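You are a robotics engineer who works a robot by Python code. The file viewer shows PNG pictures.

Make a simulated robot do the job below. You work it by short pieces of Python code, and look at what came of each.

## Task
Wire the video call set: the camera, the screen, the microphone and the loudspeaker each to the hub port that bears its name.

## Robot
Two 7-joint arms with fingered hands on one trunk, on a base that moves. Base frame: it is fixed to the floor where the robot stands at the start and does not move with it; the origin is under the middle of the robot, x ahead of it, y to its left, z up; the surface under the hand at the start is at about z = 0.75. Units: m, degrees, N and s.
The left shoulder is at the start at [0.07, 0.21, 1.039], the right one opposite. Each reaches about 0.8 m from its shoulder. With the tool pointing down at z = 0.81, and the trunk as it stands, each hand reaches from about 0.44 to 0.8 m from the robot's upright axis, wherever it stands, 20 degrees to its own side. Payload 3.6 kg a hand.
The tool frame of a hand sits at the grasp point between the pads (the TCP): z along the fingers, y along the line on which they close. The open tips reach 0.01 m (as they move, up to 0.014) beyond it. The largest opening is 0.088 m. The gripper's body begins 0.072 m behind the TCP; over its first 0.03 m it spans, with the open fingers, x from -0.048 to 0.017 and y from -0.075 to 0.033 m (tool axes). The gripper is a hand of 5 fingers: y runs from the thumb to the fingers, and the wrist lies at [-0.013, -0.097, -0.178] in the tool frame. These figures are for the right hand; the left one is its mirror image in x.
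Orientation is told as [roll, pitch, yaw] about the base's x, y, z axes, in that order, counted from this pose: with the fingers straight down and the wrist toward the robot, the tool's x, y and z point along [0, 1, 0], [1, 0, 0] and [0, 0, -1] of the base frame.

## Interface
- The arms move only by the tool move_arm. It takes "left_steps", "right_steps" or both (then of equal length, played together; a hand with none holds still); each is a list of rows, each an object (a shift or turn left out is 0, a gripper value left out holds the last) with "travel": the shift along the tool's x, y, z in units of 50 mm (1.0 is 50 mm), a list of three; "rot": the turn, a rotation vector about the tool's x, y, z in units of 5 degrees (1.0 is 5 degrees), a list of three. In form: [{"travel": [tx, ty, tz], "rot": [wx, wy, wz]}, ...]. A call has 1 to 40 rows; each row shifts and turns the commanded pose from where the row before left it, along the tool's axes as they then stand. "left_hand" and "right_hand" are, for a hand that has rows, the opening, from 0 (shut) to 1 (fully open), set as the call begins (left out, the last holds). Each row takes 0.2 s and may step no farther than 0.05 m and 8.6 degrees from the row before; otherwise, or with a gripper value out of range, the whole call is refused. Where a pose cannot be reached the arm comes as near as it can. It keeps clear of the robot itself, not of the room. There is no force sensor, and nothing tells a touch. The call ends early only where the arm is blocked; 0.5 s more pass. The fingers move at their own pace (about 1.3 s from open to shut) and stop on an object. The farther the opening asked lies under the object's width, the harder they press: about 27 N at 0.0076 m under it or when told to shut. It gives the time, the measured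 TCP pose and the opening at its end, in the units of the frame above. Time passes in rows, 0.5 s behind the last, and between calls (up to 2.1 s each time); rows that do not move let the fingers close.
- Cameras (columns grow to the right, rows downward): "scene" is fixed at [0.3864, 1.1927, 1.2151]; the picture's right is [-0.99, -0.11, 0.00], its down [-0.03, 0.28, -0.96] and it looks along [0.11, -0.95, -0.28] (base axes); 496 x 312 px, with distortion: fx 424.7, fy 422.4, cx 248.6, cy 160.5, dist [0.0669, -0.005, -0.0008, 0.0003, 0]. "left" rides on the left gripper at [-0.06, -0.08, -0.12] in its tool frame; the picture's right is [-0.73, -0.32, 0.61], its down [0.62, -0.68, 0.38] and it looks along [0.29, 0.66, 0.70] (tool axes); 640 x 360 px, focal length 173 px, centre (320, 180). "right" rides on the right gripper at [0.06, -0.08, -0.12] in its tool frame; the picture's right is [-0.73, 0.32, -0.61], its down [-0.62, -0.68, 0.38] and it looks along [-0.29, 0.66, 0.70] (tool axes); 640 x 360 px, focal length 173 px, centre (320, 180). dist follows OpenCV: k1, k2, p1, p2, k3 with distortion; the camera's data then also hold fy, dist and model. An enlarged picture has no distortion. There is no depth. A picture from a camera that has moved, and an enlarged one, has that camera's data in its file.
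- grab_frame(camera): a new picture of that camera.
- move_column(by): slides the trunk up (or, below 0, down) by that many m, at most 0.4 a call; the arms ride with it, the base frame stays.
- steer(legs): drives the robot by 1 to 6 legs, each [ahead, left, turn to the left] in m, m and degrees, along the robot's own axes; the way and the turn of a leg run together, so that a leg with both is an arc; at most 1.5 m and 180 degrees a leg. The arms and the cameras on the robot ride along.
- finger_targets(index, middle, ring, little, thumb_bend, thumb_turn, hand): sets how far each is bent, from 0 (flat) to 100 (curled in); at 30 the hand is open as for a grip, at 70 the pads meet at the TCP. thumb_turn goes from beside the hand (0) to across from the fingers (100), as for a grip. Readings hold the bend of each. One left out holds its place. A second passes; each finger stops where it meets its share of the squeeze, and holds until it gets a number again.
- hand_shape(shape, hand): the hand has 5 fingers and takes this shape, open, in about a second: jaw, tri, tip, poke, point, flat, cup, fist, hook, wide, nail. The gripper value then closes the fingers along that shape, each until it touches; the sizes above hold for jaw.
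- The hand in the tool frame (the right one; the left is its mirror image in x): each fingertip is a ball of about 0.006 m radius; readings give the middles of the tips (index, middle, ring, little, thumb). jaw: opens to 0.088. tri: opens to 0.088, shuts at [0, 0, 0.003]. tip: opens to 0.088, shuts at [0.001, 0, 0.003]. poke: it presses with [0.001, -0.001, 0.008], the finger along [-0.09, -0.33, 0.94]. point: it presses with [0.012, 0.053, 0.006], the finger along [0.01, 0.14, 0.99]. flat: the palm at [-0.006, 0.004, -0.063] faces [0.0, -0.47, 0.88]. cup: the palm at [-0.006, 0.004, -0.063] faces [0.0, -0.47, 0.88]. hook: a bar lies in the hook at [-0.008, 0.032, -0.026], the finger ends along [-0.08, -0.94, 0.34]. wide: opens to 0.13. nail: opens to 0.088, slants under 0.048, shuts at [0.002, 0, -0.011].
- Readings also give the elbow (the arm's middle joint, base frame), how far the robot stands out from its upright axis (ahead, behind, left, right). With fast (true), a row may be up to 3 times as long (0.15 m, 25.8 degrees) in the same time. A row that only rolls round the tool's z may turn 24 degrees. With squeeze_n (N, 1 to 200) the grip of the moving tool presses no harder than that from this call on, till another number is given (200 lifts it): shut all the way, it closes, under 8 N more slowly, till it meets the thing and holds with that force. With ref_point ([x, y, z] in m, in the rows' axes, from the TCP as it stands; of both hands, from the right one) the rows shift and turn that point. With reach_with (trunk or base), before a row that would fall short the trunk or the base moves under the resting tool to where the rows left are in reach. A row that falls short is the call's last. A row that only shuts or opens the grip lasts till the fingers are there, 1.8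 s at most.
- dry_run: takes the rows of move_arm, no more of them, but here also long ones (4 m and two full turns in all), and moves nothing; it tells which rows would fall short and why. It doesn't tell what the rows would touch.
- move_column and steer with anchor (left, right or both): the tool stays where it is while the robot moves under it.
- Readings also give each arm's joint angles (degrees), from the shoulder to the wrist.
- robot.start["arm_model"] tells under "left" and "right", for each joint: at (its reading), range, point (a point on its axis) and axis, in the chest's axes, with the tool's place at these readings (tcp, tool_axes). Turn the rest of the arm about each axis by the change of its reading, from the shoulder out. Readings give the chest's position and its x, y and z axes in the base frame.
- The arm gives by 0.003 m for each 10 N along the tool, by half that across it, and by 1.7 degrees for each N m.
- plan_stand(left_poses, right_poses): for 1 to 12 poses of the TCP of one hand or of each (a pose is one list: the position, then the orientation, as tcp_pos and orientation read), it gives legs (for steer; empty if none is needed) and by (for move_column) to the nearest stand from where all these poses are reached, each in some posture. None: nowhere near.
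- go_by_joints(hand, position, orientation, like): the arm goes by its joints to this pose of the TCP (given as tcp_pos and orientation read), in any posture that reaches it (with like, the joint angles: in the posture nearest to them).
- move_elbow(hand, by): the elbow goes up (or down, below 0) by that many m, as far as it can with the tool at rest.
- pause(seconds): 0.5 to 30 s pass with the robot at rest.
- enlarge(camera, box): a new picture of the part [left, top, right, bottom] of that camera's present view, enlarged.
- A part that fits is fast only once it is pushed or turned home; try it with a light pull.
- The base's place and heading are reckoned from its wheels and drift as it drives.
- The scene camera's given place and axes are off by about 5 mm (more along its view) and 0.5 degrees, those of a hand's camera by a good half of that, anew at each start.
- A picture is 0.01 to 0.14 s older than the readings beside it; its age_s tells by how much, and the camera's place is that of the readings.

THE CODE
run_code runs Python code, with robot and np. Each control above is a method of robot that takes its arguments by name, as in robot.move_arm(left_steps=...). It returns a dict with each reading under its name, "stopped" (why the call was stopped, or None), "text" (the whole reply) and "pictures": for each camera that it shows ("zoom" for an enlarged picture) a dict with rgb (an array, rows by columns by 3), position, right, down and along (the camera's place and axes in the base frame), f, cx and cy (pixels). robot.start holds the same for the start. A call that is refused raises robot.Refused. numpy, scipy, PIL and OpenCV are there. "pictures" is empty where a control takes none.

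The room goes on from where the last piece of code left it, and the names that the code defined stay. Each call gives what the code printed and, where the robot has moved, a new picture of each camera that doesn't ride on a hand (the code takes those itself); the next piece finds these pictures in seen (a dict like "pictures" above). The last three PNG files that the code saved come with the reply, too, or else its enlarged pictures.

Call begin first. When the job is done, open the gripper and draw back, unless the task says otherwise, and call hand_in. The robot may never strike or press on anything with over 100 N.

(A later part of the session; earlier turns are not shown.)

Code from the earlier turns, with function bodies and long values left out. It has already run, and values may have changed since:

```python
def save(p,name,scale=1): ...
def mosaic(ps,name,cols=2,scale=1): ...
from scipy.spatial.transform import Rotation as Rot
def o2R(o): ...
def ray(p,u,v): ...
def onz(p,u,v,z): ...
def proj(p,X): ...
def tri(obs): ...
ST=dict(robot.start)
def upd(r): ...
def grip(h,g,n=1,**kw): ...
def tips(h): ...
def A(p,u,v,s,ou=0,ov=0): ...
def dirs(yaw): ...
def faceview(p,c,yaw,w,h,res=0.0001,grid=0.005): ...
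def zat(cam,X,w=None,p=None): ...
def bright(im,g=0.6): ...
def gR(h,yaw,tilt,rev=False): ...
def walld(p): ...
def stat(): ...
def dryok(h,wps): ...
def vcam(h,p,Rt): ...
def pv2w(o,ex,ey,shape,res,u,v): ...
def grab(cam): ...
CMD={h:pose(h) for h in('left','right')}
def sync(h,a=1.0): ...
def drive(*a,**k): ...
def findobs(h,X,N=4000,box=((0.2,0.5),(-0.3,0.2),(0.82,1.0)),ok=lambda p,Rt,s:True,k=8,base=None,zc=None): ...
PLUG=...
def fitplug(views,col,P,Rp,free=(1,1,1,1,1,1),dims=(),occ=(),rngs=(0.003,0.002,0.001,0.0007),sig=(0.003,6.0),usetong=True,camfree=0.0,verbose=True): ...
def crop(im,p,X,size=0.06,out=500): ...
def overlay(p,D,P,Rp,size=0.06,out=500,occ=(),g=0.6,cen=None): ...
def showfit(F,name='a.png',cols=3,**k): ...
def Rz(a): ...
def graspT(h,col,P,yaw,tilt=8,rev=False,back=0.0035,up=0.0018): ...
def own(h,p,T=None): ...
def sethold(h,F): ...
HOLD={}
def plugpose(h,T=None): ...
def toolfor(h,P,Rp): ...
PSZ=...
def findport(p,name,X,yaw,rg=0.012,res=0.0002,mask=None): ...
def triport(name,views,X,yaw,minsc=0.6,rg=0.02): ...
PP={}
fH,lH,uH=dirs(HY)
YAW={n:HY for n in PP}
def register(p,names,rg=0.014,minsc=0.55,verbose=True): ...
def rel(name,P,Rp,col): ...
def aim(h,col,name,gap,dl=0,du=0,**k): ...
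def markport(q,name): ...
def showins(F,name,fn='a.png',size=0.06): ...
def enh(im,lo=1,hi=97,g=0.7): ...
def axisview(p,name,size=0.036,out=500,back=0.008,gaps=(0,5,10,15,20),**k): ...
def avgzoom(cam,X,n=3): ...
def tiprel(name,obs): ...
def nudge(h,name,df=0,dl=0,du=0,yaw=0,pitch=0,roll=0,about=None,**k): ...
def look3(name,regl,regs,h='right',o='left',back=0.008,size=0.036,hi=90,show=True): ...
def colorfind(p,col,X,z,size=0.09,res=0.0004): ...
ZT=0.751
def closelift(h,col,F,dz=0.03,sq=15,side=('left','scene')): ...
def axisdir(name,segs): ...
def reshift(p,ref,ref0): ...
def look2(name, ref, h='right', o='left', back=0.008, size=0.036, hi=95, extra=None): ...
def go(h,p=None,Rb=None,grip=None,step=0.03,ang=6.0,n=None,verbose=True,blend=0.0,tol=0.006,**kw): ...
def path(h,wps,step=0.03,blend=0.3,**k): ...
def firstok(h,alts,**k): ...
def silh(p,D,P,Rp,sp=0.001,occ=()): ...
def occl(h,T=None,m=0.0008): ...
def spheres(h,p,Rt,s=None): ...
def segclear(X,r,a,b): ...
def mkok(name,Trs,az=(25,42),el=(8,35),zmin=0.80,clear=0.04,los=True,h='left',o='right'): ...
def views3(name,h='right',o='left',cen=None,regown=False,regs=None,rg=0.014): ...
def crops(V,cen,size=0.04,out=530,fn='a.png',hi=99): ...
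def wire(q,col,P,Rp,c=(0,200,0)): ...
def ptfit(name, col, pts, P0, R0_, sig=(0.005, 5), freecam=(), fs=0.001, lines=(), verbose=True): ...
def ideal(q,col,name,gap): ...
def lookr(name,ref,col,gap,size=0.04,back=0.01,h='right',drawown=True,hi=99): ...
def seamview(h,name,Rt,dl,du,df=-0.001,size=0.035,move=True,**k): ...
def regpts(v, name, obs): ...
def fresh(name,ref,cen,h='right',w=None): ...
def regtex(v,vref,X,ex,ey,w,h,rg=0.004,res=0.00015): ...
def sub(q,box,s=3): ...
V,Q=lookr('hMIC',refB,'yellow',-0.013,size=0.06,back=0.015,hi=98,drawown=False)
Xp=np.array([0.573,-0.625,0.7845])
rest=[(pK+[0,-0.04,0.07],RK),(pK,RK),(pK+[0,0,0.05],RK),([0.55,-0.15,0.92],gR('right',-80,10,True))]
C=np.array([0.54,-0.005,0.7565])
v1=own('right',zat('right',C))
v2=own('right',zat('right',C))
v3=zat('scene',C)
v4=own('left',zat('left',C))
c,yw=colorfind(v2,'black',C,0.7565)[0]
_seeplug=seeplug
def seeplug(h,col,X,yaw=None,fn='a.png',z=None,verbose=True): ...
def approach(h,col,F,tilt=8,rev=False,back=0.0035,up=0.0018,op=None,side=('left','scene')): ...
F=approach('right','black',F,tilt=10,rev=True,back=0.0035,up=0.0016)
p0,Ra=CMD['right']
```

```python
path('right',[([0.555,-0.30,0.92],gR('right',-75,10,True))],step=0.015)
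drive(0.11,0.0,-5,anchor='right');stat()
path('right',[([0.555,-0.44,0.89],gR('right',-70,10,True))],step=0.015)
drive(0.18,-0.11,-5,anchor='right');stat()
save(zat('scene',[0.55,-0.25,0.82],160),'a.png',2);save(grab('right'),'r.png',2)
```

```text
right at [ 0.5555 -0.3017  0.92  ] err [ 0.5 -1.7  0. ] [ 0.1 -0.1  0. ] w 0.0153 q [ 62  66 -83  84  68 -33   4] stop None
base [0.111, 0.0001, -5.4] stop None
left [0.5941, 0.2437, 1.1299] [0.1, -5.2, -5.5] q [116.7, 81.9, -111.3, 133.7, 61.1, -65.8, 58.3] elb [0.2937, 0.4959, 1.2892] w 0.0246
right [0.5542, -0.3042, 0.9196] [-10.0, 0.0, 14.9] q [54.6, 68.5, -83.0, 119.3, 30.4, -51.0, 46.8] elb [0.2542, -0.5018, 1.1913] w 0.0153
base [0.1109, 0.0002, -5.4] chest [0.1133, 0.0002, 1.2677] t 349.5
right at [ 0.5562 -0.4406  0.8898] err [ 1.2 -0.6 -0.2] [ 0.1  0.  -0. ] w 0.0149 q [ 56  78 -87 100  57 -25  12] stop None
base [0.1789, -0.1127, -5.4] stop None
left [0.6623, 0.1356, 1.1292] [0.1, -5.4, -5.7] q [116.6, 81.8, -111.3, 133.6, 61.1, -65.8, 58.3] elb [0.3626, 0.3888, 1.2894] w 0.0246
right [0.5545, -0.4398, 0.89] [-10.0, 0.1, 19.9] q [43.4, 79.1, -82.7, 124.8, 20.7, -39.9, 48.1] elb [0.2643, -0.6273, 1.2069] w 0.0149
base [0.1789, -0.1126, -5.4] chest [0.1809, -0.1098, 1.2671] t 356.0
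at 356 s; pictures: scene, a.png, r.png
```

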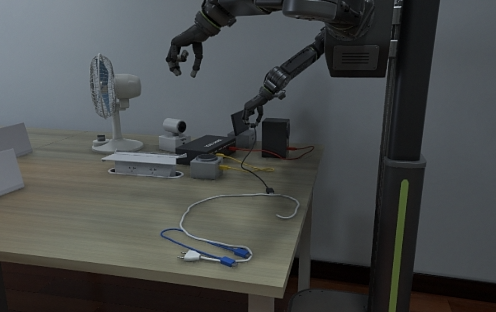

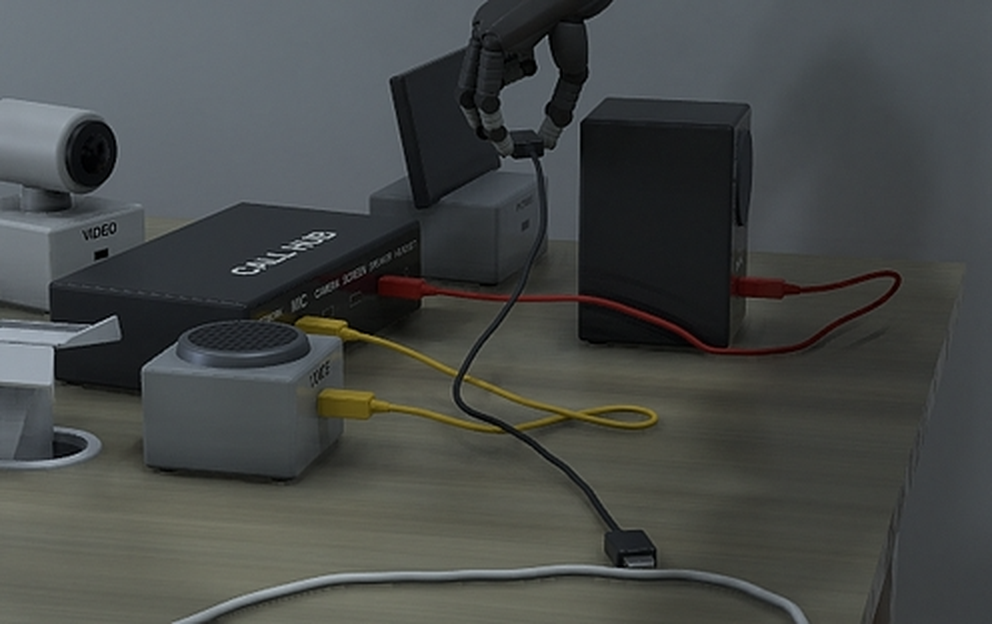

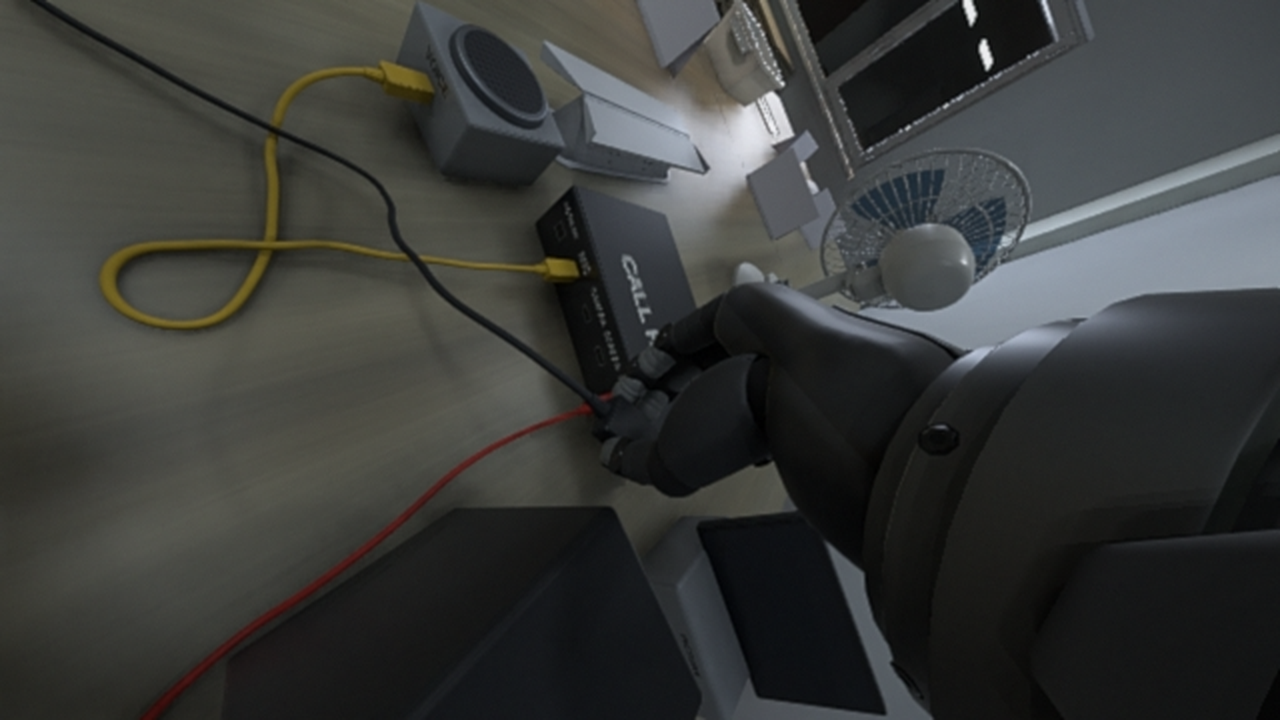

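```python
pr=own('right',grab('right'));sz=zat('scene',[0.55,-0.25,0.82],160)
sz['position']=sz['position']+[0.0005,0,0.0013]
for nm,a,b in(('BL',(698,523),(415,207)),('BR',(757,697),(499,168)),('spkRL',(612,509),(583,120)),('spkRR',(700,700),(608,99))):
    print(nm,tri([A(pr,*a,2),A(sz,*b,2)]))
print('TL',tri([A(pr,798,514,2),A(sz,398,79,2)]))
BOX={'spk':([0.4655,-0.4915,0.825],[0.051,0.043,0.077],-7),'hub':([0.735,-0.4235,0.78],[0.068,0.125,0.034],-16.3),'scrbase':([0.617,-0.638,0.78],[0.046,0.05,0.031],-16),'panel':([0.632,-0.642,0.865],[0.022,0.078,0.055],-16),
'mic':([0.684,-0.2,0.785],[0.045,0.045,0.036],-7),'cambase':([0.898,-0.544,0.78],[0.047,0.047,0.03],-27.5),'camhead':([0.895,-0.542,0.85],[0.042,0.027,0.03],-27.5),'popup':([0.92,-0.2,0.78],[0.145,0.055,0.04],-7),'fan':([1.12,-0.5,0.95],[0.11,0.13,0.22],-7)}
def clear(h,p,Rt,s=None,skip=()):
    X,r=spheres(h,p,Rt,s);out={}
    for k,(c,hs,yw) in BOX.items():
        d=np.abs((X-c)@Rz(yw))-hs;dist=np.linalg.norm(np.maximum(d,0),axis=1)+np.minimum(d.max(1),0)-r;out[k]=(round(float(dist.min())*1000),int(dist.argmin()))
    w=(X[:,1]+0.765+0.125*X[:,0])/1.008-r;out['wall']=(round(float(w.min())*1000),int(w.argmin()))
    return {k:v for k,v in out.items() if v[0]<60 and k not in skip}
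def clearpath(h,wps,start=None):
    p0,Ra=start or CMD[h]
    for p,Rb in wps:
        p=np.array(p,float);Rb=o2R(Rb) if np.ndim(Rb)==1 else Rb;rv=Rot.from_matrix(Ra.T@Rb).as_rotvec();m={}
        for t in np.linspace(0,1,12):
            for k,v in clear(h,p0+t*(p-p0),Ra@Rot.from_rotvec(rv*t).as_matrix()).items(): m[k]=min(m.get(k,(999,0)),v)
        print(np.round(p,3),m);p0,Ra=p,Rb
W1=[([0.555,-0.56,0.89],gR('right',-65,10,True)),([0.535,-0.625,0.885],gR('right',-35,10,True)),toolfor('right',Xp-fH*0.045+[0,0,0.075],Rz(-16)),toolfor('right',Xp-fH*0.04+[0,0,0.01],Rz(-16)),toolfor('right',Xp,Rz(-16))]
clearpath('right',W1);print(dryok('right',W1))
```

```text
BL (array([ 0.6463, -0.5865,  0.8043]), [0.001, 0.001])
BR (array([ 0.6045, -0.7309,  0.8044]), [0.0013, 0.0013])
spkRL (array([ 0.5184, -0.4554,  0.8956]), [0.0002, 0.0002])
spkRR (array([ 0.5087, -0.5366,  0.8947]), [0.0008, 0.0008])
TL (array([ 0.6562, -0.5843,  0.8926]), [0.0042, 0.0042])
[ 0.555 -0.56   0.89 ] {'spk': (0, 16), 'panel': (36, 13)}
[ 0.535 -0.625  0.885] {'spk': (25, 16), 'panel': (35, 13)}
[ 0.512 -0.608  0.862] {'spk': (21, 4), 'panel': (37, 13)}
[ 0.516 -0.609  0.797] {'spk': (21, 4), 'scrbase': (37, 13)}
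[ 0.555 -0.62   0.787] {'spk': (22, 4), 'scrbase': (4, 1), 'panel': (23, 12)}
every row is in reach
at 356 s; pictures: scene, 1049_zoom.png
```

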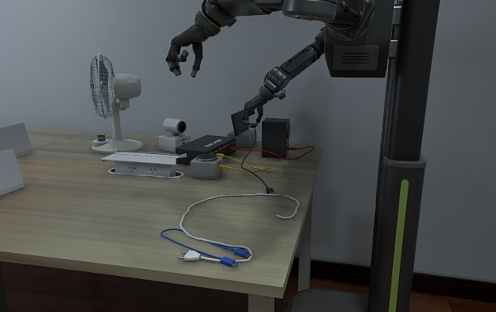

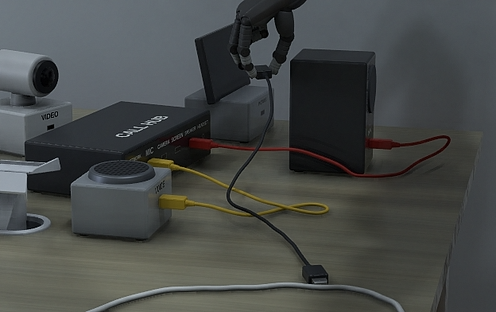

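```python
W1=[([0.572,-0.45,0.905],gR('right',-70,10,True)),([0.572,-0.56,0.905],gR('right',-65,10,True)),([0.54,-0.625,0.89],gR('right',-35,10,True)),toolfor('right',Xp-fH*0.045+[0,0,0.075],Rz(-16))]
clearpath('right',W1);VV=[]
for w in W1:
    path('right',[w],step=0.012,ang=4);print('elbow',ST['right_elbow'],'wall %.3f'%walld(ST['right_elbow']))
    assert walld(ST['right_elbow'])>0.11
    if w is W1[2] or w is W1[3]: upd(robot.pause(seconds=0.5));VV.append(own('right',zat('right',Xp)))
mosaic([bright(faceview(v,Xp,-16,0.1,0.06,0.0002)) for v in VV],'b.png',2)
save(zat('scene',[0.55,-0.35,0.82],160),'a.png',2);save(grab('right'),'r.png',2)
```

```text
[ 0.572 -0.45   0.905] {'spk': (4, 16)}
[ 0.572 -0.56   0.905] {'spk': (23, 16), 'panel': (27, 5)}
[ 0.54  -0.625  0.89 ] {'spk': (41, 16), 'panel': (27, 5)}
[ 0.512 -0.608  0.862] {'spk': (21, 4), 'panel': (34, 13)}
right at [ 0.5711 -0.4509  0.906 ] err [-0.9 -0.9  1. ] [-0.   0.1 -0.1] w 0.0149 q [ 47  79 -82 123  28 -40  42] stop None
elbow [0.2612, -0.6259, 1.2122] wall 0.170
right at [ 0.5721 -0.5601  0.9045] err [ 0.1 -0.1 -0.5] [-0.3 -0.   0. ] w 0.0149 q [ 49  87 -83 108  65 -21   0] stop None
elbow [0.2351, -0.6321, 1.2407] wall 0.161
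right at [ 0.5408 -0.6248  0.8886] err [ 0.8  0.2 -1.4] [0.1 0.1 0.2] w 0.0149 q [  45   86  -81   84  140  -39 -101] stop None
elbow [0.2346, -0.6332, 1.2351] wall 0.160
right at [ 0.5125 -0.6076  0.8634] err [ 1.  -0.1  0.9] [ 0.3 -0.3 -0.5] w 0.0149 q [  42   83  -81   80  143  -49 -121] stop None
elbow [0.2453, -0.6299, 1.2231] wall 0.164
at 365 s; pictures: scene, b.png, a.png, r.png
```

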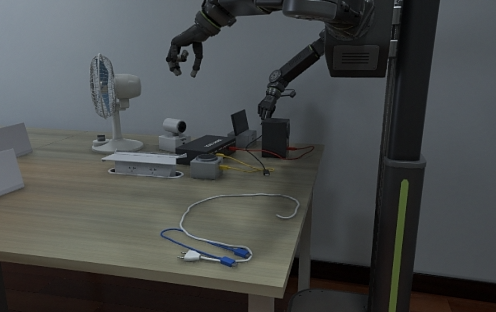

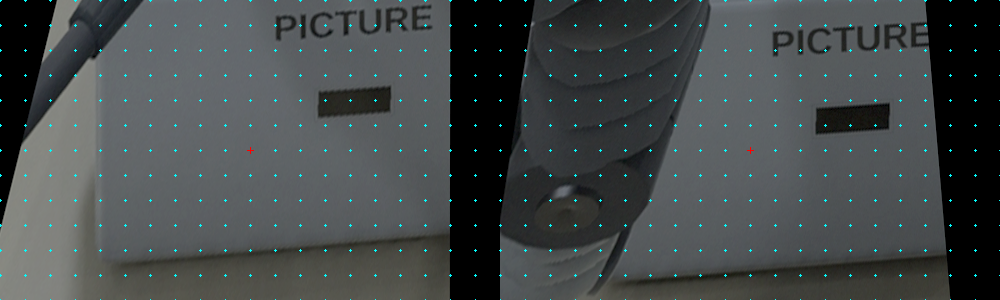

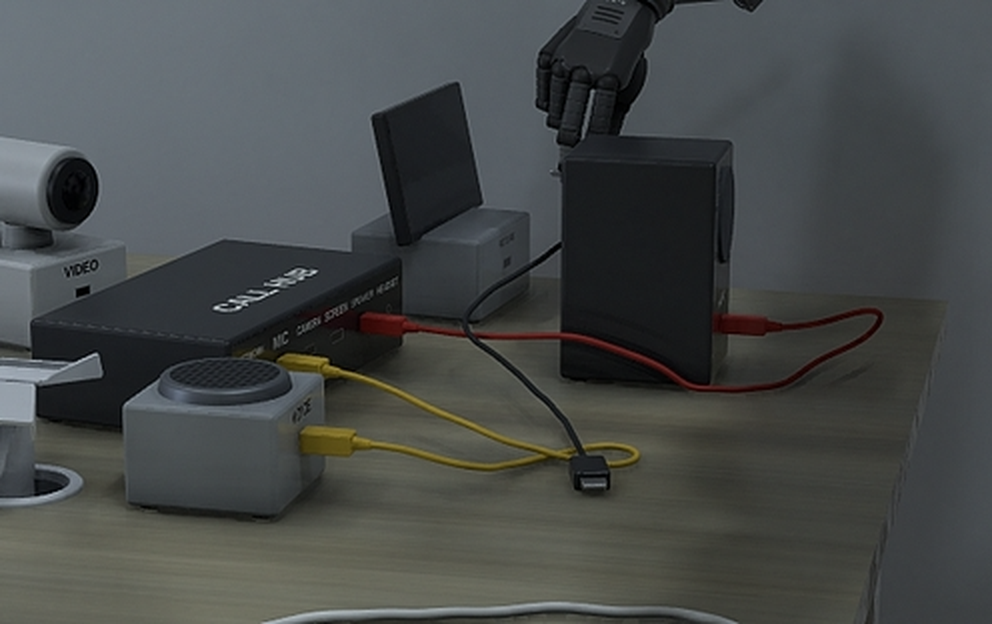

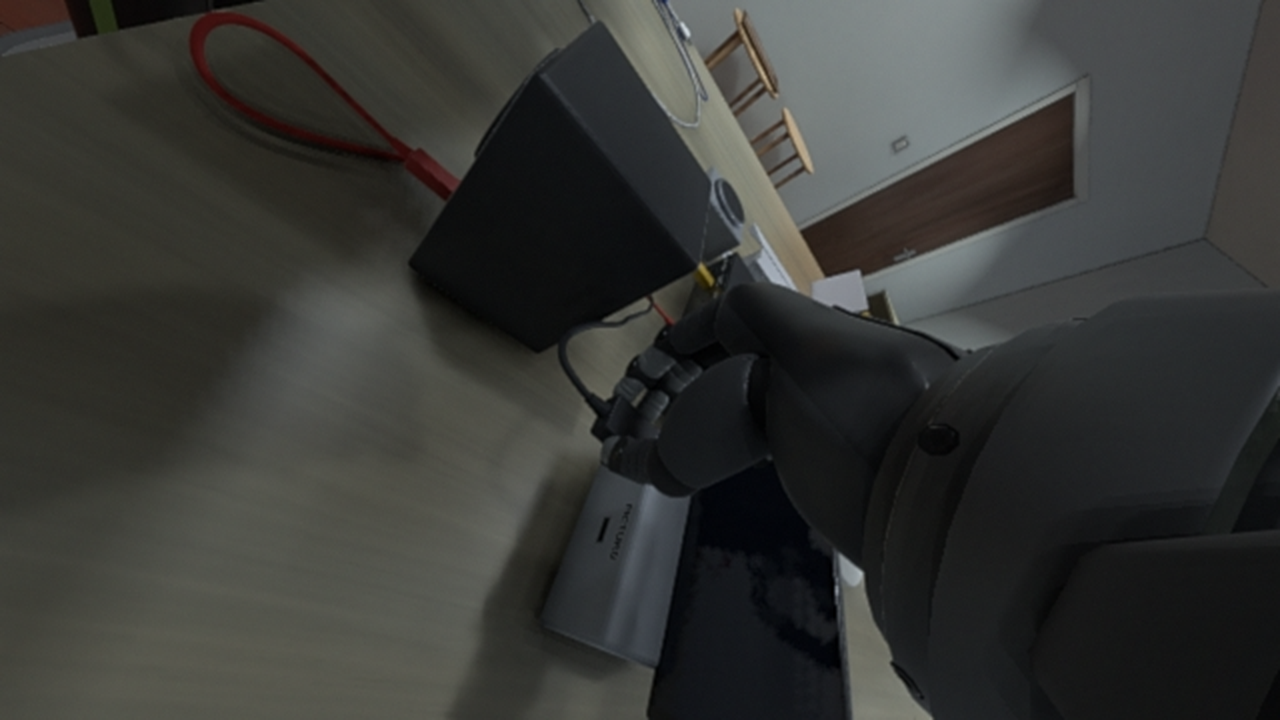

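```python
X0=Xp-lH*0.02+fH*0.004
uv,sc,_=findport(VV[1],'picture',X0,-14,0.015);o_,d_=ray(VV[1],*uv);X0=o_+d_*(0.7835-o_[2])/d_[2];print(X0,sc)
sv=zat('scene',X0);uv2,sc2,_=findport(sv,'picture',X0,-14,0.03);print(tri([(VV[1],*uv),(sv,*uv2)]),sc2)
q=faceview(VV[1],Xp,-16,0.1,0.06,0.0002)
def facepix(c,yaw,shape,res,u,v): f,l,uu=dirs(yaw);return pv2w(c,-l,-uu,shape,res,u,v)
for k,pp in((0,((110,263),(448,234))),(1,((120,280),(445,254)))):
    e=[onz(VV[k],*proj(VV[k],facepix(Xp,-16,q.shape,0.0002,*p_))[0],0.754) for p_ in pp];d=e[0]-e[1];print(np.degrees(np.arctan2(-d[0],d[1])))
PP['picture']=X0;YAW['picture']=-13.8
mosaic([bright(faceview(v,X0,YAW['picture'],0.1,0.07,0.0002)) for v in VV+[sv]],'b.png',3)
```

```text
[ 0.5737 -0.6439  0.7835] 0.9823978543281555
(array([ 0.5751, -0.6435,  0.7799]), [0.0013, 0.0013]) 0.9375815391540527
-13.156679986260837
-12.785788231715621
at 365 s; pictures: b.png
```

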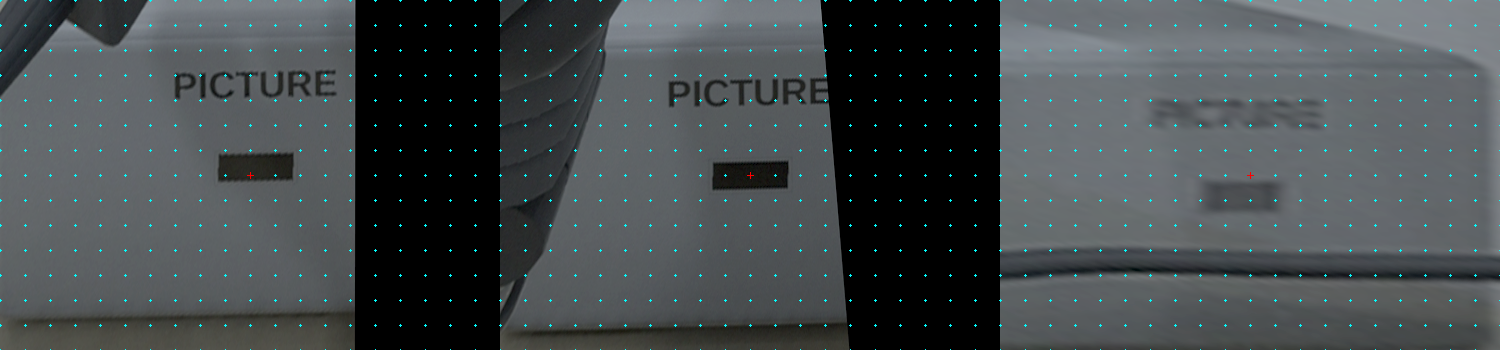

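```python
YAW['picture']=-13.0;fP,lP,_=dirs(-13)
BOX['scrbase']=(PP['picture']+fP*0.045+[0,0,-0.003],[0.045,0.06,0.03],-13);BOX['panel']=(np.r_[(PP['picture']+fP*0.058)[:2],0.855],[0.018,0.078,0.055],-13)
W2=[toolfor('right',PP['picture']-fP*0.042+[0,0,0.05],Rz(-13)),toolfor('right',PP['picture']-fP*0.038+[0,0,0.002],Rz(-13))]
clearpath('right',W2+[toolfor('right',PP['picture']+fP*0.002,Rz(-13))]);print(dryok('right',W2+[toolfor('right',PP['picture']+fP*0.008,Rz(-13))]))
path('right',W2,step=0.01,blend=0.15);print('elbow',ST['right_elbow'])
ok0=mkok('picture',[CMD['right'],toolfor('right',PP['picture'],Rz(-13))],az=(11,20),el=(44,54),zmin=0.84,los=True,clear=0.06)
ok=lambda p,Rt,s: ok0(p,Rt,s) and all(v[0]>40 for v in clear('left',p,Rt,s).values())
ob=findobs('left',PP['picture'],20000,box=((0.55,0.8),(-0.5,-0.2),(0.88,1.15)),ok=ok)
```

```text
[ 0.514 -0.631  0.836] {'spk': (21, 4), 'scrbase': (52, 1), 'wall': (53, 26)}
[ 0.518 -0.631  0.788] {'spk': (44, 4), 'scrbase': (30, 13), 'wall': (52, 26)}
[ 0.557 -0.64   0.786] {'spk': (45, 4), 'scrbase': (2, 1), 'wall': (48, 26), 'panel': (21, 12)}
every row is in reach
right at [ 0.5157 -0.6314  0.836 ] err [ 1.5 -0.8 -0.5] [ 0.3 -0.1  0.2] w 0.0149 q [  43   77  -84   67  146  -55 -130] stop None
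right at [ 0.5199 -0.6312  0.7891] err [1.8 0.3 0.6] [ 0.3 -0.1  0.2] w 0.015 q [  39   68  -82   55  149  -56 -136] stop None
elbow [0.291, -0.6063, 1.1627]
0.387 [ 0.588 -0.362  0.912] [-23.  17.  13.] cam [ 0.55 -0.38  1.06] [536. 197.] [  75.  -10. -108.   80.   48.  -65.  134.] elb [ 0.54 -0.01  1.18]
0.392 [ 0.664 -0.356  0.925] [-16.   0. -12.] cam [ 0.58 -0.36  1.06] [583. 160.] [  75.   -7. -105.   73.   39.  -55.   99.] elb [0.55 0.   1.18]
0.397 [ 0.683 -0.442  1.017] [ 15. -31. -68.] cam [ 0.56 -0.36  1.06] [543. 151.] [ 61.  -9. -82.  70.  11. -34.  38.] elb [ 0.52 -0.01  1.13]
0.397 [ 0.69  -0.407  0.976] [-11. -24. -37.] cam [ 0.57 -0.36  1.06] [554. 185.] [ 57.  -6. -81.  71.  10. -42.  65.] elb [0.52 0.01 1.11]
0.404 [ 0.676 -0.42   0.988] [-30. -30. -25.] cam [ 0.56 -0.36  1.07] [529. 271.] [ 54.  -3. -83.  75.  -8. -35.  94.] elb [0.51 0.02 1.09]
0.408 [ 0.655 -0.427  0.976] [-24. -19. -37.] cam [ 0.56 -0.36  1.08] [465. 213.] [ 58.  -6. -81.  71.  24. -36.  63.] elb [0.52 0.01 1.11]
0.413 [ 0.654 -0.399  0.97 ] [-39.  -7.  -1.] cam [ 0.56 -0.37  1.09] [494. 283.] [ 56.  -4. -86.  80.   5. -58. 114.] elb [0.51 0.02 1.1 ]
0.414 [ 0.671 -0.401  1.006] [-14. -27. -29.] cam [ 0.54 -0.36  1.09] [569. 222.] [ 59.  -4. -85.  82.   2. -54.  80.] elb [0.52 0.02 1.12]
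at 368 s; pictures: scene
```

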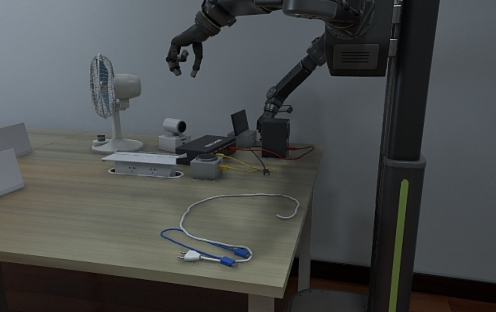

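```python
import inspect
print(PLUG,PSZ,PP,YAW,HOLD)
stat()
```

```text
{'red': {'L': 0.0295, 'W': 0.0118, 'H': 0.011, 'Lt': 0.014, 'w': 0.0035, 'h': 0.0035, 'round': True}, 'black': {'L': 0.029, 'W': 0.02, 'H': 0.012, 'Lt': 0.01, 'w': 0.014, 'h': 0.0045, 'round': False}, 'blue': {'L': 0.0295, 'W': 0.016, 'H': 0.011, 'Lt': 0.012, 'w': 0.012, 'h': 0.0045, 'round': False}, 'yellow': {'L': 0.029, 'W': 0.015, 'H': 0.012, 'Lt': 0.013, 'w': 0.012, 'h': 0.008, 'round': False}} {'hMIC': (0.0128, 0.0088), 'hCAM': (0.013, 0.0054), 'hSCR': (0.0152, 0.0054), 'hSPK': (0.0044, 0.0044), 'voice': (0.0128, 0.0088), 'video': (0.013, 0.0054), 'picture': (0.0152, 0.0054), 'sound': (0.0044, 0.0044)} {'hSPK': array([ 0.6515, -0.4599,  0.7815]), 'hSCR': array([ 0.6626, -0.422 ,  0.7815]), 'hCAM': array([ 0.6737, -0.3841,  0.7815]), 'hMIC': array([ 0.6848, -0.3462,  0.7815]), 'sound': array([ 0.4134, -0.4831,  0.7845]), 'voice': array([ 0.6431, -0.1931,  0.7825]), 'picture': array([ 0.5737, -0.6439,  0.7835])} {'hSPK': -16.3, 'hSCR': -16.3, 'hCAM': -16.3, 'hMIC': -16.3, 'sound': -7, 'voice': -7.0, 'picture': -13.0} {'right': (array([-0.0181,  0.0005,  0.0062]), array([[-0.9848,  0.004 , -0.1736],
       [ 0.0041,  1.    ,  0.    ],
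       [ 0.1736, -0.0007, -0.9848]]))}
left [0.6618, 0.1333, 1.1301] [0.1, -5.3, -5.6] q [116.3, 81.9, -111.6, 133.7, 60.5, -65.5, 58.6] elb [0.3652, 0.3861, 1.2917] w 0.0246
right [0.5199, -0.6312, 0.7891] [-10.0, -0.3, 77.0] q [38.6, 68.3, -82.4, 54.9, 148.6, -56.3, -135.9] elb [0.291, -0.6063, 1.1627] w 0.015
base [0.1789, -0.1127, -5.4] chest [0.1802, -0.1096, 1.2689] t 367.7
at 368 s; pictures: none, as the robot has not moved
```

```python
sync('left')
wl=[([0.68,-0.15,1.06],[-5,-15,-20]),([0.69,-0.407,0.976],[-11,-24,-37])]
clearpath('left',wl)
for w in (wl,[([0.66,-0.15,1.05],[-8,-3,-8]),([0.664,-0.356,0.935],[-16,0,-12])]):
    print(dryok('left',w))
    p,o=w[-1];c=vcam('left',p,o2R(o));d=Rz(YAW['picture']).T@(c['position']-PP['picture']);print(c['position'],np.linalg.norm(d),np.degrees(np.arctan2(-d[0],d[1])),np.degrees(np.arcsin(d[2]/np.linalg.norm(d))),proj(c,PP['picture']))
```

```text
[ 0.68 -0.15  1.06] {}
[ 0.69  -0.407  0.976] {}
every row is in reach
[ 0.568  -0.3601  1.0615] 0.39729737379653046 14.14900355229872 44.4114556767898 [[554.0632 186.7528]]
every row is in reach
[ 0.5806 -0.3634  1.0669] 0.3987601994830177 11.578679520241641 45.290012906497225 [[579.6664 166.1855]]
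at 368 s; pictures: scene
```

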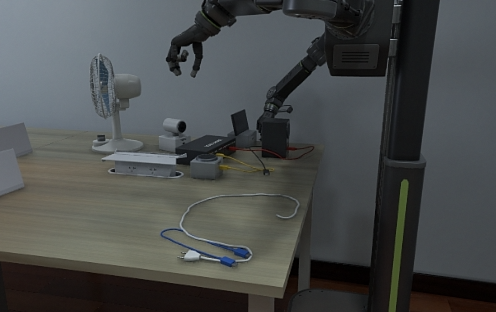

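```python
path('left',wl)
upd(robot.pause(seconds=0.5))
pl=grab('left');save(bright(pl['rgb']),'b.png',2)
V=views3('picture')
Q=crops(V,PP['picture']-dirs(-13)[0]*0.02,0.08)
```

```text
left at [ 0.6793 -0.15    1.0594] err [-0.7  0.  -0.6] [-0.1  0.1 -0.2] w 0.0246 q [  95   32 -108  122   30  -65   96] stop None
left at [ 0.6895 -0.4039  0.9742] err [-0.5  3.1 -1.8] [-0.1 -0.1 -0.1] w 0.0246 q [  73   -6 -102   73   13  -40   90] stop None
Traceback (most recent call last):
  File "code134", line 4, in <module>
    pl=grab('left');save(bright(pl['rgb']),'b.png',2)
                    ~~~~^^^^^^^^^^^^^^^^^^^^^^^^^^^^^
  File "code1", line 5, in save
    im=Image.fromarray(np.asarray(p['rgb']).astype(np.uint8))
                                  ~^^^^^^^
IndexError: only integers, slices (`:`), ellipsis (`...`), numpy.newaxis (`None`) and integer or boolean arrays are valid indices
at 373 s; pictures: scene
```

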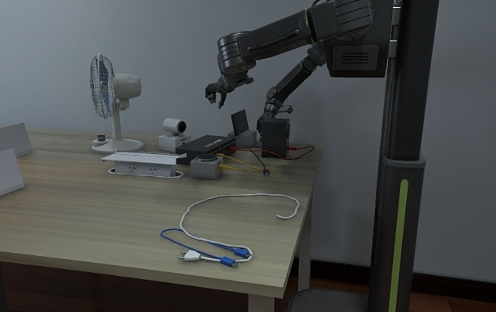

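```python
pl=grab('left');save(dict(rgb=bright(pl['rgb'])),'b.png',2)
V=views3('picture')
Q=crops(V,PP['picture']-dirs(-13)[0]*0.02,0.08)
stat()
```

```text
left shift [ -3.1 -13.8  12.9] spread [0. 0. 0.] [0.61]
scene shift [-0.3 -1.   4.3] spread [0. 0. 0.] [0.92]
left [0.6897, -0.4042, 0.9741] [-10.8, -24.1, -37.0] q [73.1, -5.5, -102.2, 73.2, 12.7, -40.0, 90.5] elb [0.5507, 0.0096, 1.1726] w 0.0246
right [0.5192, -0.6327, 0.7887] [-10.0, -0.2, 77.0] q [38.8, 69.1, -82.4, 56.2, 148.3, -55.9, -135.4] elb [0.2886, -0.607, 1.1638] w 0.0144
base [0.1789, -0.1127, -5.4] chest [0.1799, -0.1123, 1.2657] t 373.5
at 373 s; pictures: b.png, a.png
```

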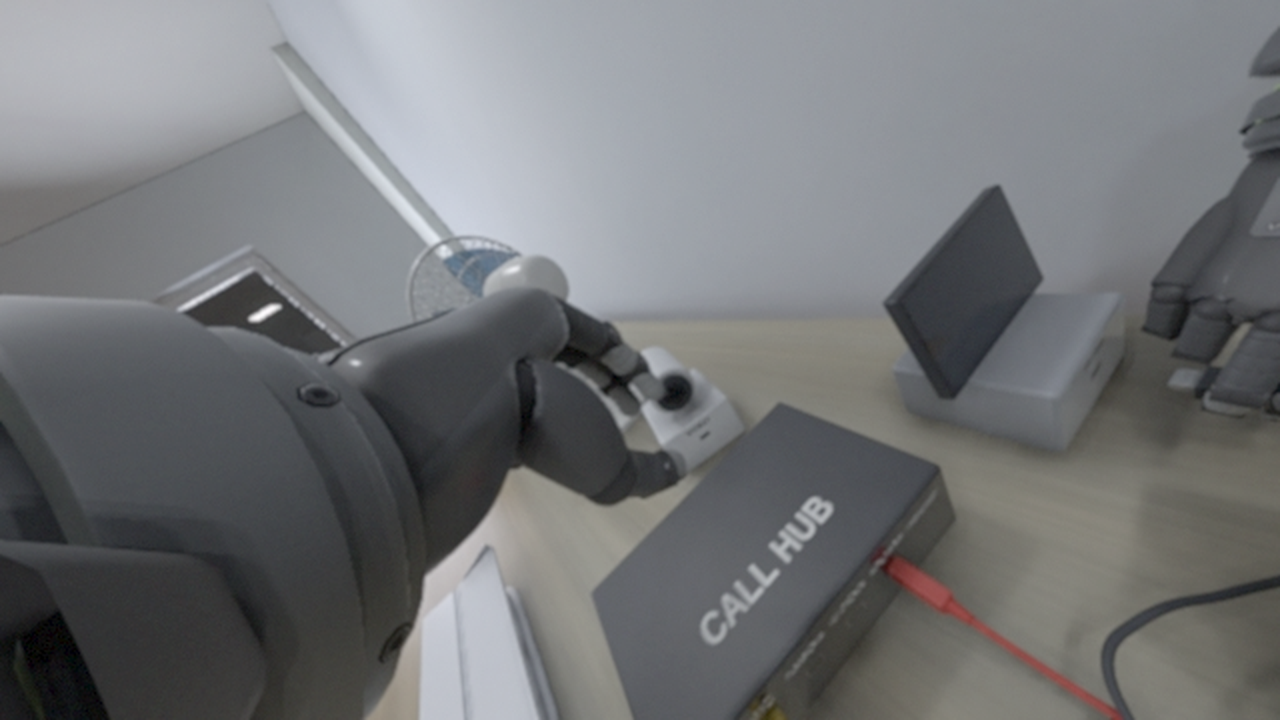

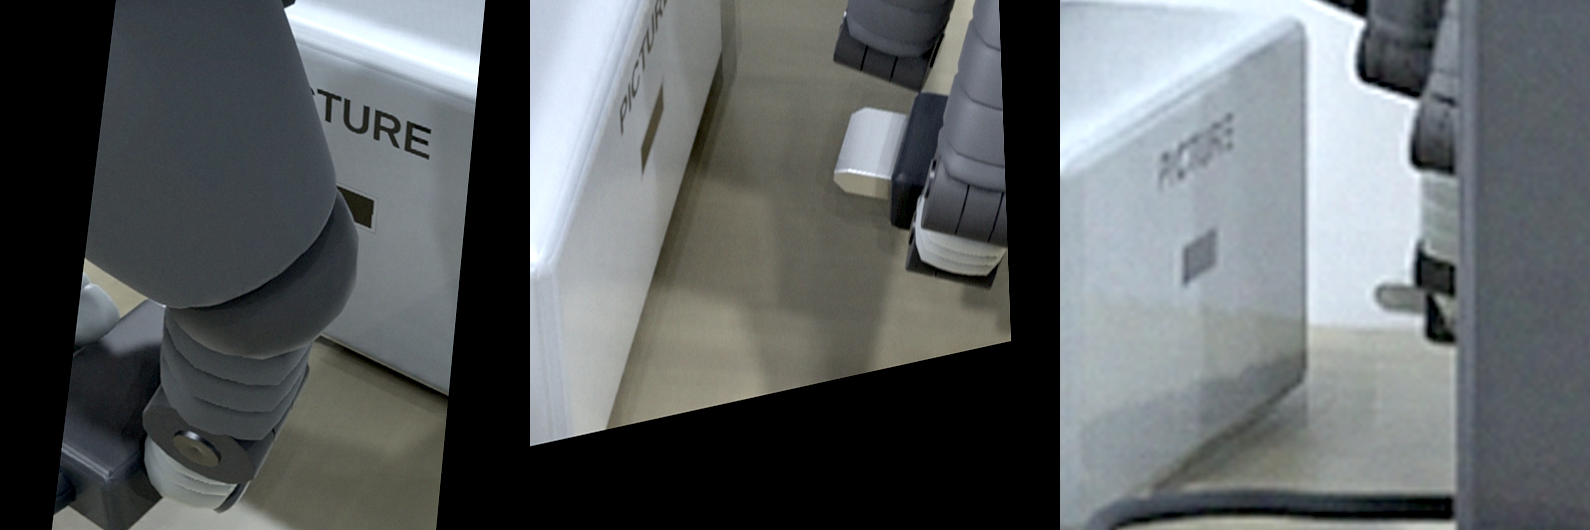

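```python
tips('right')
print({k:v for k,v in ST.items() if 'right' in k})
print(clear('right',*CMD['right']))
Rq=Rz(-13)
```

```text
right tri w 0.0144 bend [63.0, 64.0, 100.0, 100.0, 62.0, 100.0] tips [[0.0081, 0.0132, 0.003], [-0.0084, 0.0131, 0.0028], [-0.0214, -0.0035, -0.0543], [-0.0313, -0.0042, -0.0593], [0.0011, -0.015, 0.0023]]
{'right_tcp_pos': [0.5192, -0.6327, 0.7887], 'right_orientation': [-10.0, -0.2, 77.0], 'right_gripper_width': 0.0144, 'right_shape': 'tri', 'right_bend': [63.0, 64.0, 100.0, 100.0, 62.0, 100.0], 'right_fingertips': [[0.0081, 0.0132, 0.003], [-0.0084, 0.0131, 0.0028], [-0.0214, -0.0035, -0.0543], [-0.0313, -0.0042, -0.0593], [0.0011, -0.015, 0.0023]], 'right_joint angles': [38.8, 69.1, -82.4, 56.2, 148.3, -55.9, -135.4], 'right_elbow': [0.2886, -0.607, 1.1638], "right joints allow a turn about the tool's z of": [110.0, -80.0]}
{'spk': (45, 4), 'scrbase': (30, 13), 'wall': (52, 26)}
at 373 s; pictures: none, as the robot has not moved
```

```python
fP,lP,uP=dirs(-13)
cen=PP['picture']-fP*0.02+uP*0.012
zl=zat('left',cen);zs=zat('scene',cen)
for k in('position','right','down','along'): zs[k]=V[2][k]
Q=crops([zl,zs],cen,0.09,800,fn=None);mosaic(Q,'a.png',2)
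Qp=crops([zl],PP['picture'],0.04,800,fn='b.png')
```

```text
at 373 s; pictures: a.png
```

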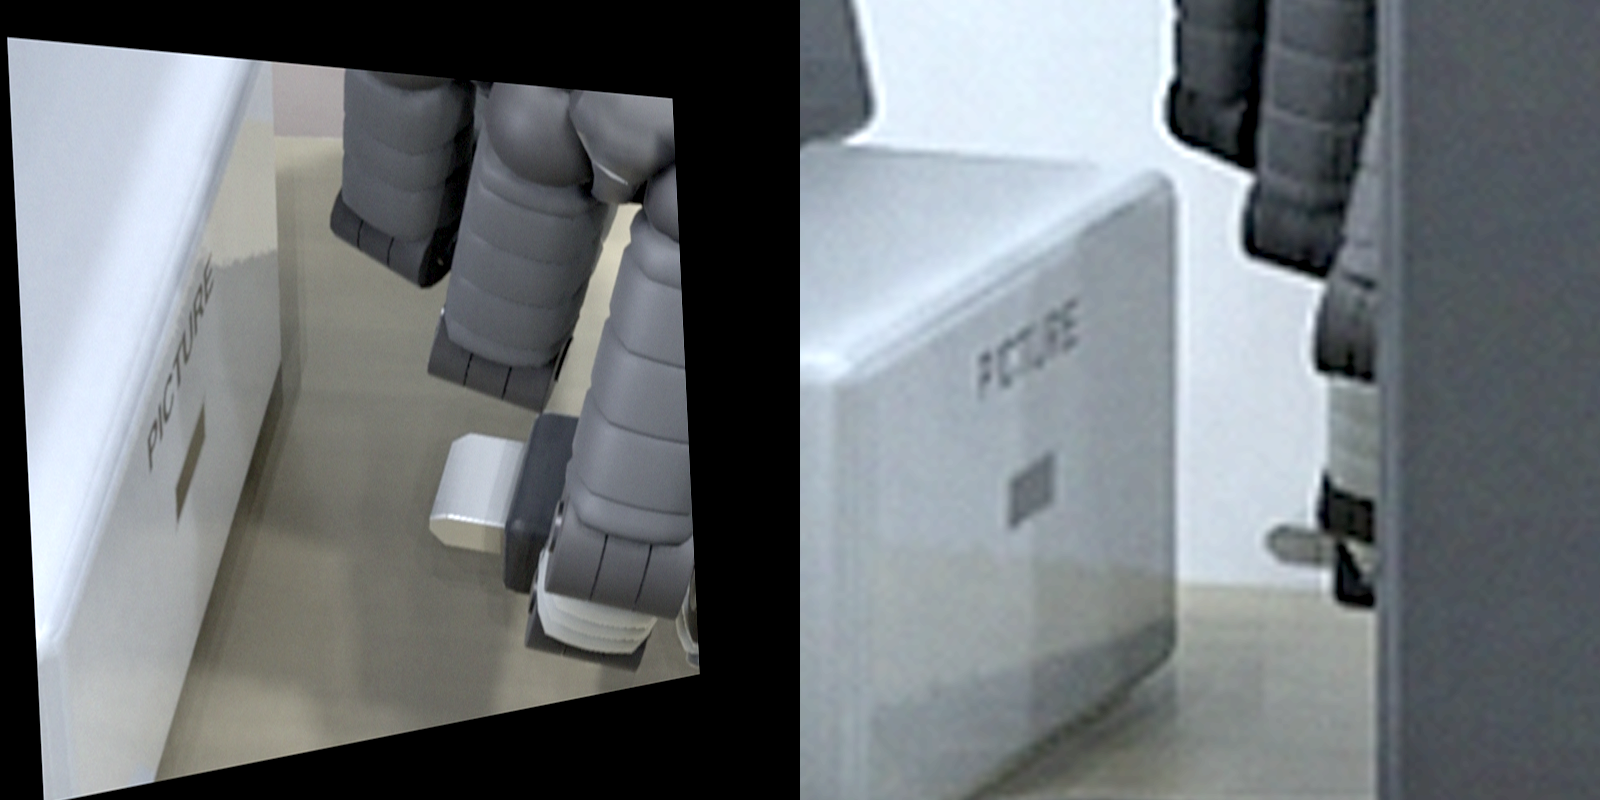

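```python
ql,qs=Q
regpts(zl,'picture',[(ql,176,490,(7.6,2.7)),(ql,175,527,(7.6,-2.7)),(ql,204,402,(-7.6,2.7)),(ql,204,437,(-7.6,-2.7))])
regpts(zs,'picture',[(qs,207,483,(7.6,2.7)),(qs,209,529,(7.6,-2.7)),(qs,256,452,(-7.6,2.7)),(qs,256,497,(-7.6,-2.7))])
def R_(X): return np.round(Rz(-13).T@(X-PP['picture'])*1000,1)
for nm,a,b in (('ring',(430,372),(447,248)),('little',(332,228),(370,135)),('tongue near tip',(430,519),(467,545)),('body bottom near',(507,589),(535,602)),('base near top corner',(45,655),(30,372))):
    r=tri([(ql,*a),(qs,*b)]);print(nm,R_(r[0] if isinstance(r,tuple) else r),r[1] if isinstance(r,tuple) else '')
print(R_(CMD['right'][0]));rel('picture',*plugpose('right'),'black')
```

```text
shift [-4.62 -0.63  0.49] [0.37 0.29 0.35]
shift [ 0.02  0.02 -0.07] [0.63 0.15 0.35]
ring [-30.6  15.6  33.4] [0.0, 0.0]
little [-18.5   6.3  43.6] [0.0, 0.0]
tongue near tip [-28.1   0.1  -4.2] [0.0001, 0.0001]
body bottom near [-37.8   5.2  -8.8] [0.0002, 0.0002]
base near top corner [ 3.  54.9 25.4] [0.0016, 0.0016]
[-56.7  -0.3   5.1]
picture tip(f,l,u) mm [-27.75   0.12   2.1 ] face [-37.75   0.11   2.1 ] ypr [ 0. -0.  0.]
at 373 s; pictures: none, as the robot has not moved
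```

```python
REF=[zl,zs]
nudge('right','picture',df=16,dl=5,du=4.2,step=0.006)
upd(robot.pause(seconds=0.5))
V=fresh('picture',REF,PP['picture']-fP*0.012)
Q=crops(V[1:],PP['picture']-fP*0.012,0.04,800,fn=None);mosaic(Q,'a.png',2)
```

```text
right at [ 0.5359 -0.6315  0.7935] err [ 0.8 -1.4  0.7] [ 0.2 -0.   0.2] w 0.0148 q [  41   68  -82   54  146  -57 -133] stop None
at 376 s; pictures: scene, a.png
```

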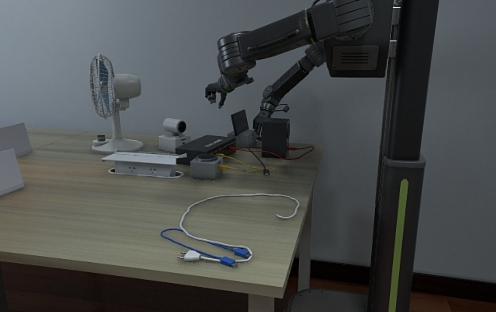

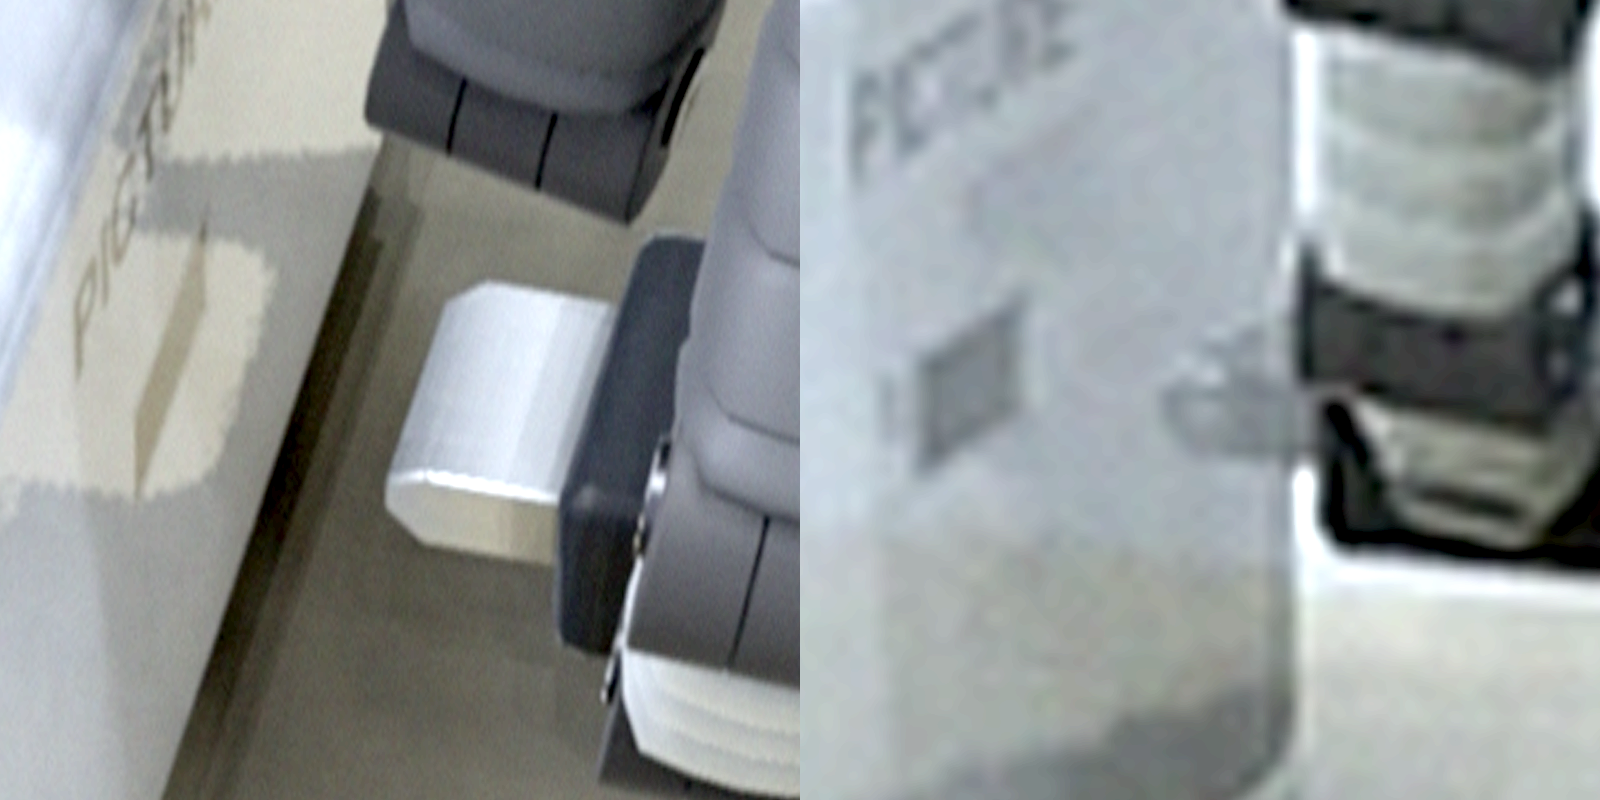

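```python
ql,qs=Q
regpts(V[1],'picture',[(ql,135,418,(7.6,2.7)),(ql,137,495,(7.6,-2.7)),(ql,205,225,(-7.6,2.7)),(ql,205,300,(-7.6,-2.7))])
regpts(V[2],'picture',[(qs,120,375,(7.6,2.7)),(qs,122,470,(7.6,-2.7)),(qs,222,300,(-7.6,2.7)),(qs,222,395,(-7.6,-2.7))])
REF=V[1:]
S_=8.2
pts=[(ql,420,478,(S_,7,2.25)),(ql,420,543,(S_,7,-2.25)),(ql,487,283,(S_,-7,2.25)),(ql,560,497,(0,7,2.25)),(ql,557,562,(0,7,-2.25)),(ql,615,300,(0,-7,2.25),0.6),
(qs,400,375,(S_,7,2.25),0.4),(qs,400,452,(S_,7,-2.25),0.5),(qs,520,460,(0,7,-2.25),0.4),(qs,525,545,(0,10,-6),0.4)]
P,Rp=ptfit('picture','black',pts,PP['picture']-fP*0.022,Rz(-13),lines=[(ql,(560,497),(642,245),1)])
mosaic([markport(wire(q,'black',P,Rp),'picture') for q in Q],'a.png',2)
```

```text
shift [ 0.21  0.19 -0.18] [0.21 0.46 0.45]
shift [-0.05 -0.04  0.13] [0.19 0.24 0.92]
res mm [0.65 0.4  0.55 0.5  0.85 0.63 0.39 0.37 0.42 0.09] lines [-0.9] sd rpy [1.2 1.3 0.5] cam []
picture tip(f,l,u) mm [-12.79   2.36   1.71] face [-22.77   2.69   2.29] ypr [-1.9  3.3 -0.9]
at 376 s; pictures: a.png
```

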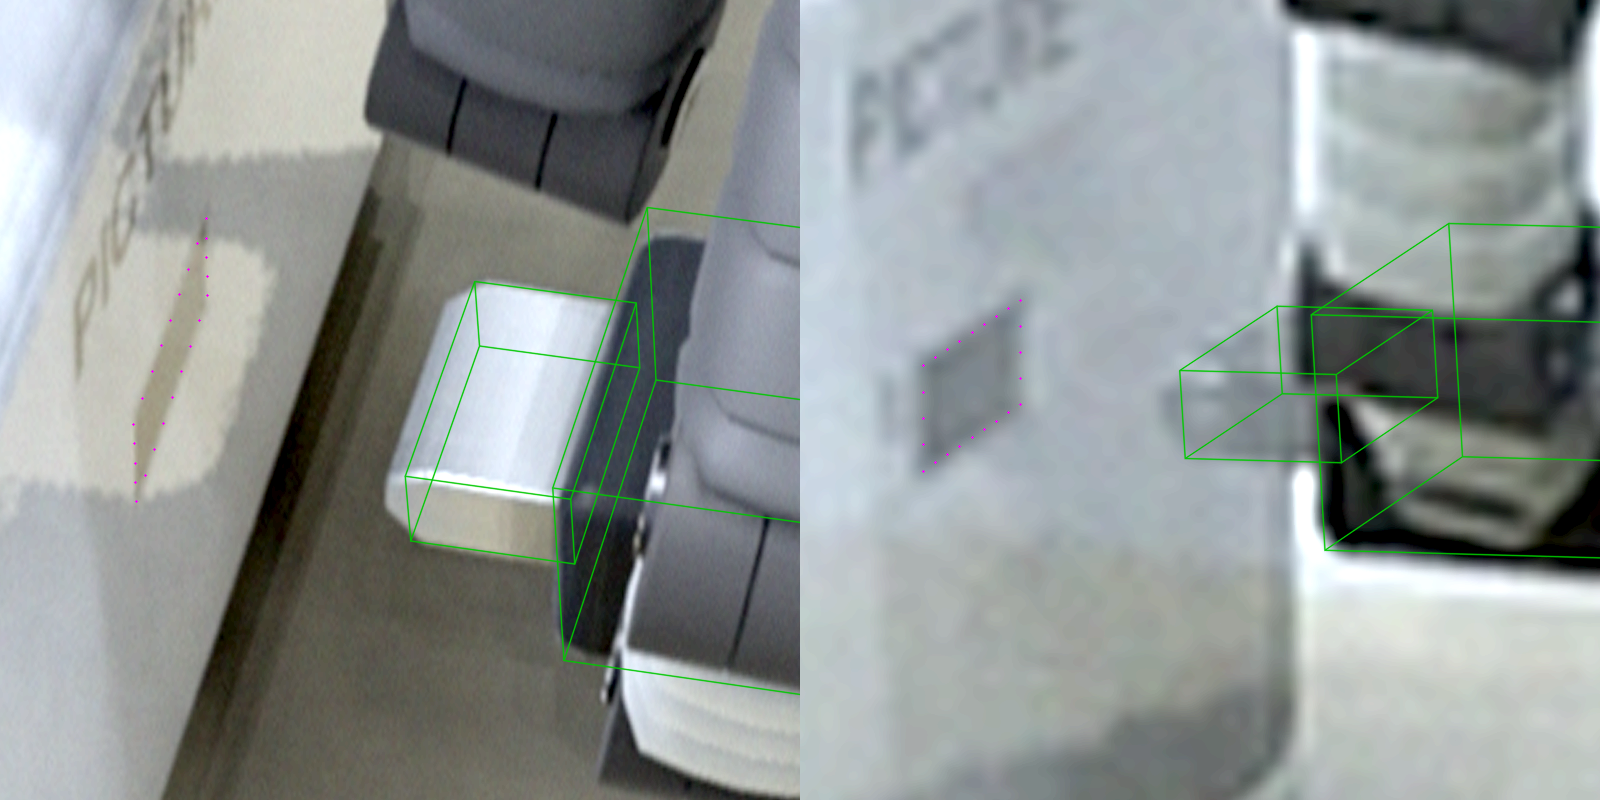

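```python
PLUG['black']['Lt']=0.009;S_=7.15
pts=[(ql,420,478,(S_,7,2.25)),(ql,420,543,(S_,7,-2.25)),(ql,487,283,(S_,-7,2.25)),(ql,560,497,(0,7,2.25)),(ql,557,562,(0,7,-2.25)),(ql,615,300,(0,-7,2.25),0.3),
(qs,400,377,(S_,7,2.25),0.4),(qs,400,455,(S_,7,-2.25),0.5),(qs,520,462,(0,7,-2.25),0.4),(qs,525,548,(0,10,-6),0.3)]
P,Rp=ptfit('picture','black',pts,PP['picture']-fP*0.022,Rz(-13),lines=[(ql,(560,497),(642,245),1),(ql,(390,470),(447,300),1)])
qo=crops([V[0]],PP['picture']-fP*0.03,0.08,800,fn=None)[0]
mosaic([markport(wire(q,'black',P,Rp),'picture') for q in Q+[qo]],'a.png',2)
```

```text
res mm [0.12 0.09 0.15 0.07 0.26 0.14 0.21 0.16 0.21 0.21] lines [ 0.2 -0.6] sd rpy [1.3 1.4 0.4] cam []
picture tip(f,l,u) mm [-13.14   2.33   1.72] face [-22.13   2.52   1.99] ypr [-1.2  1.7 -0.4]
at 376 s; pictures: a.png
```

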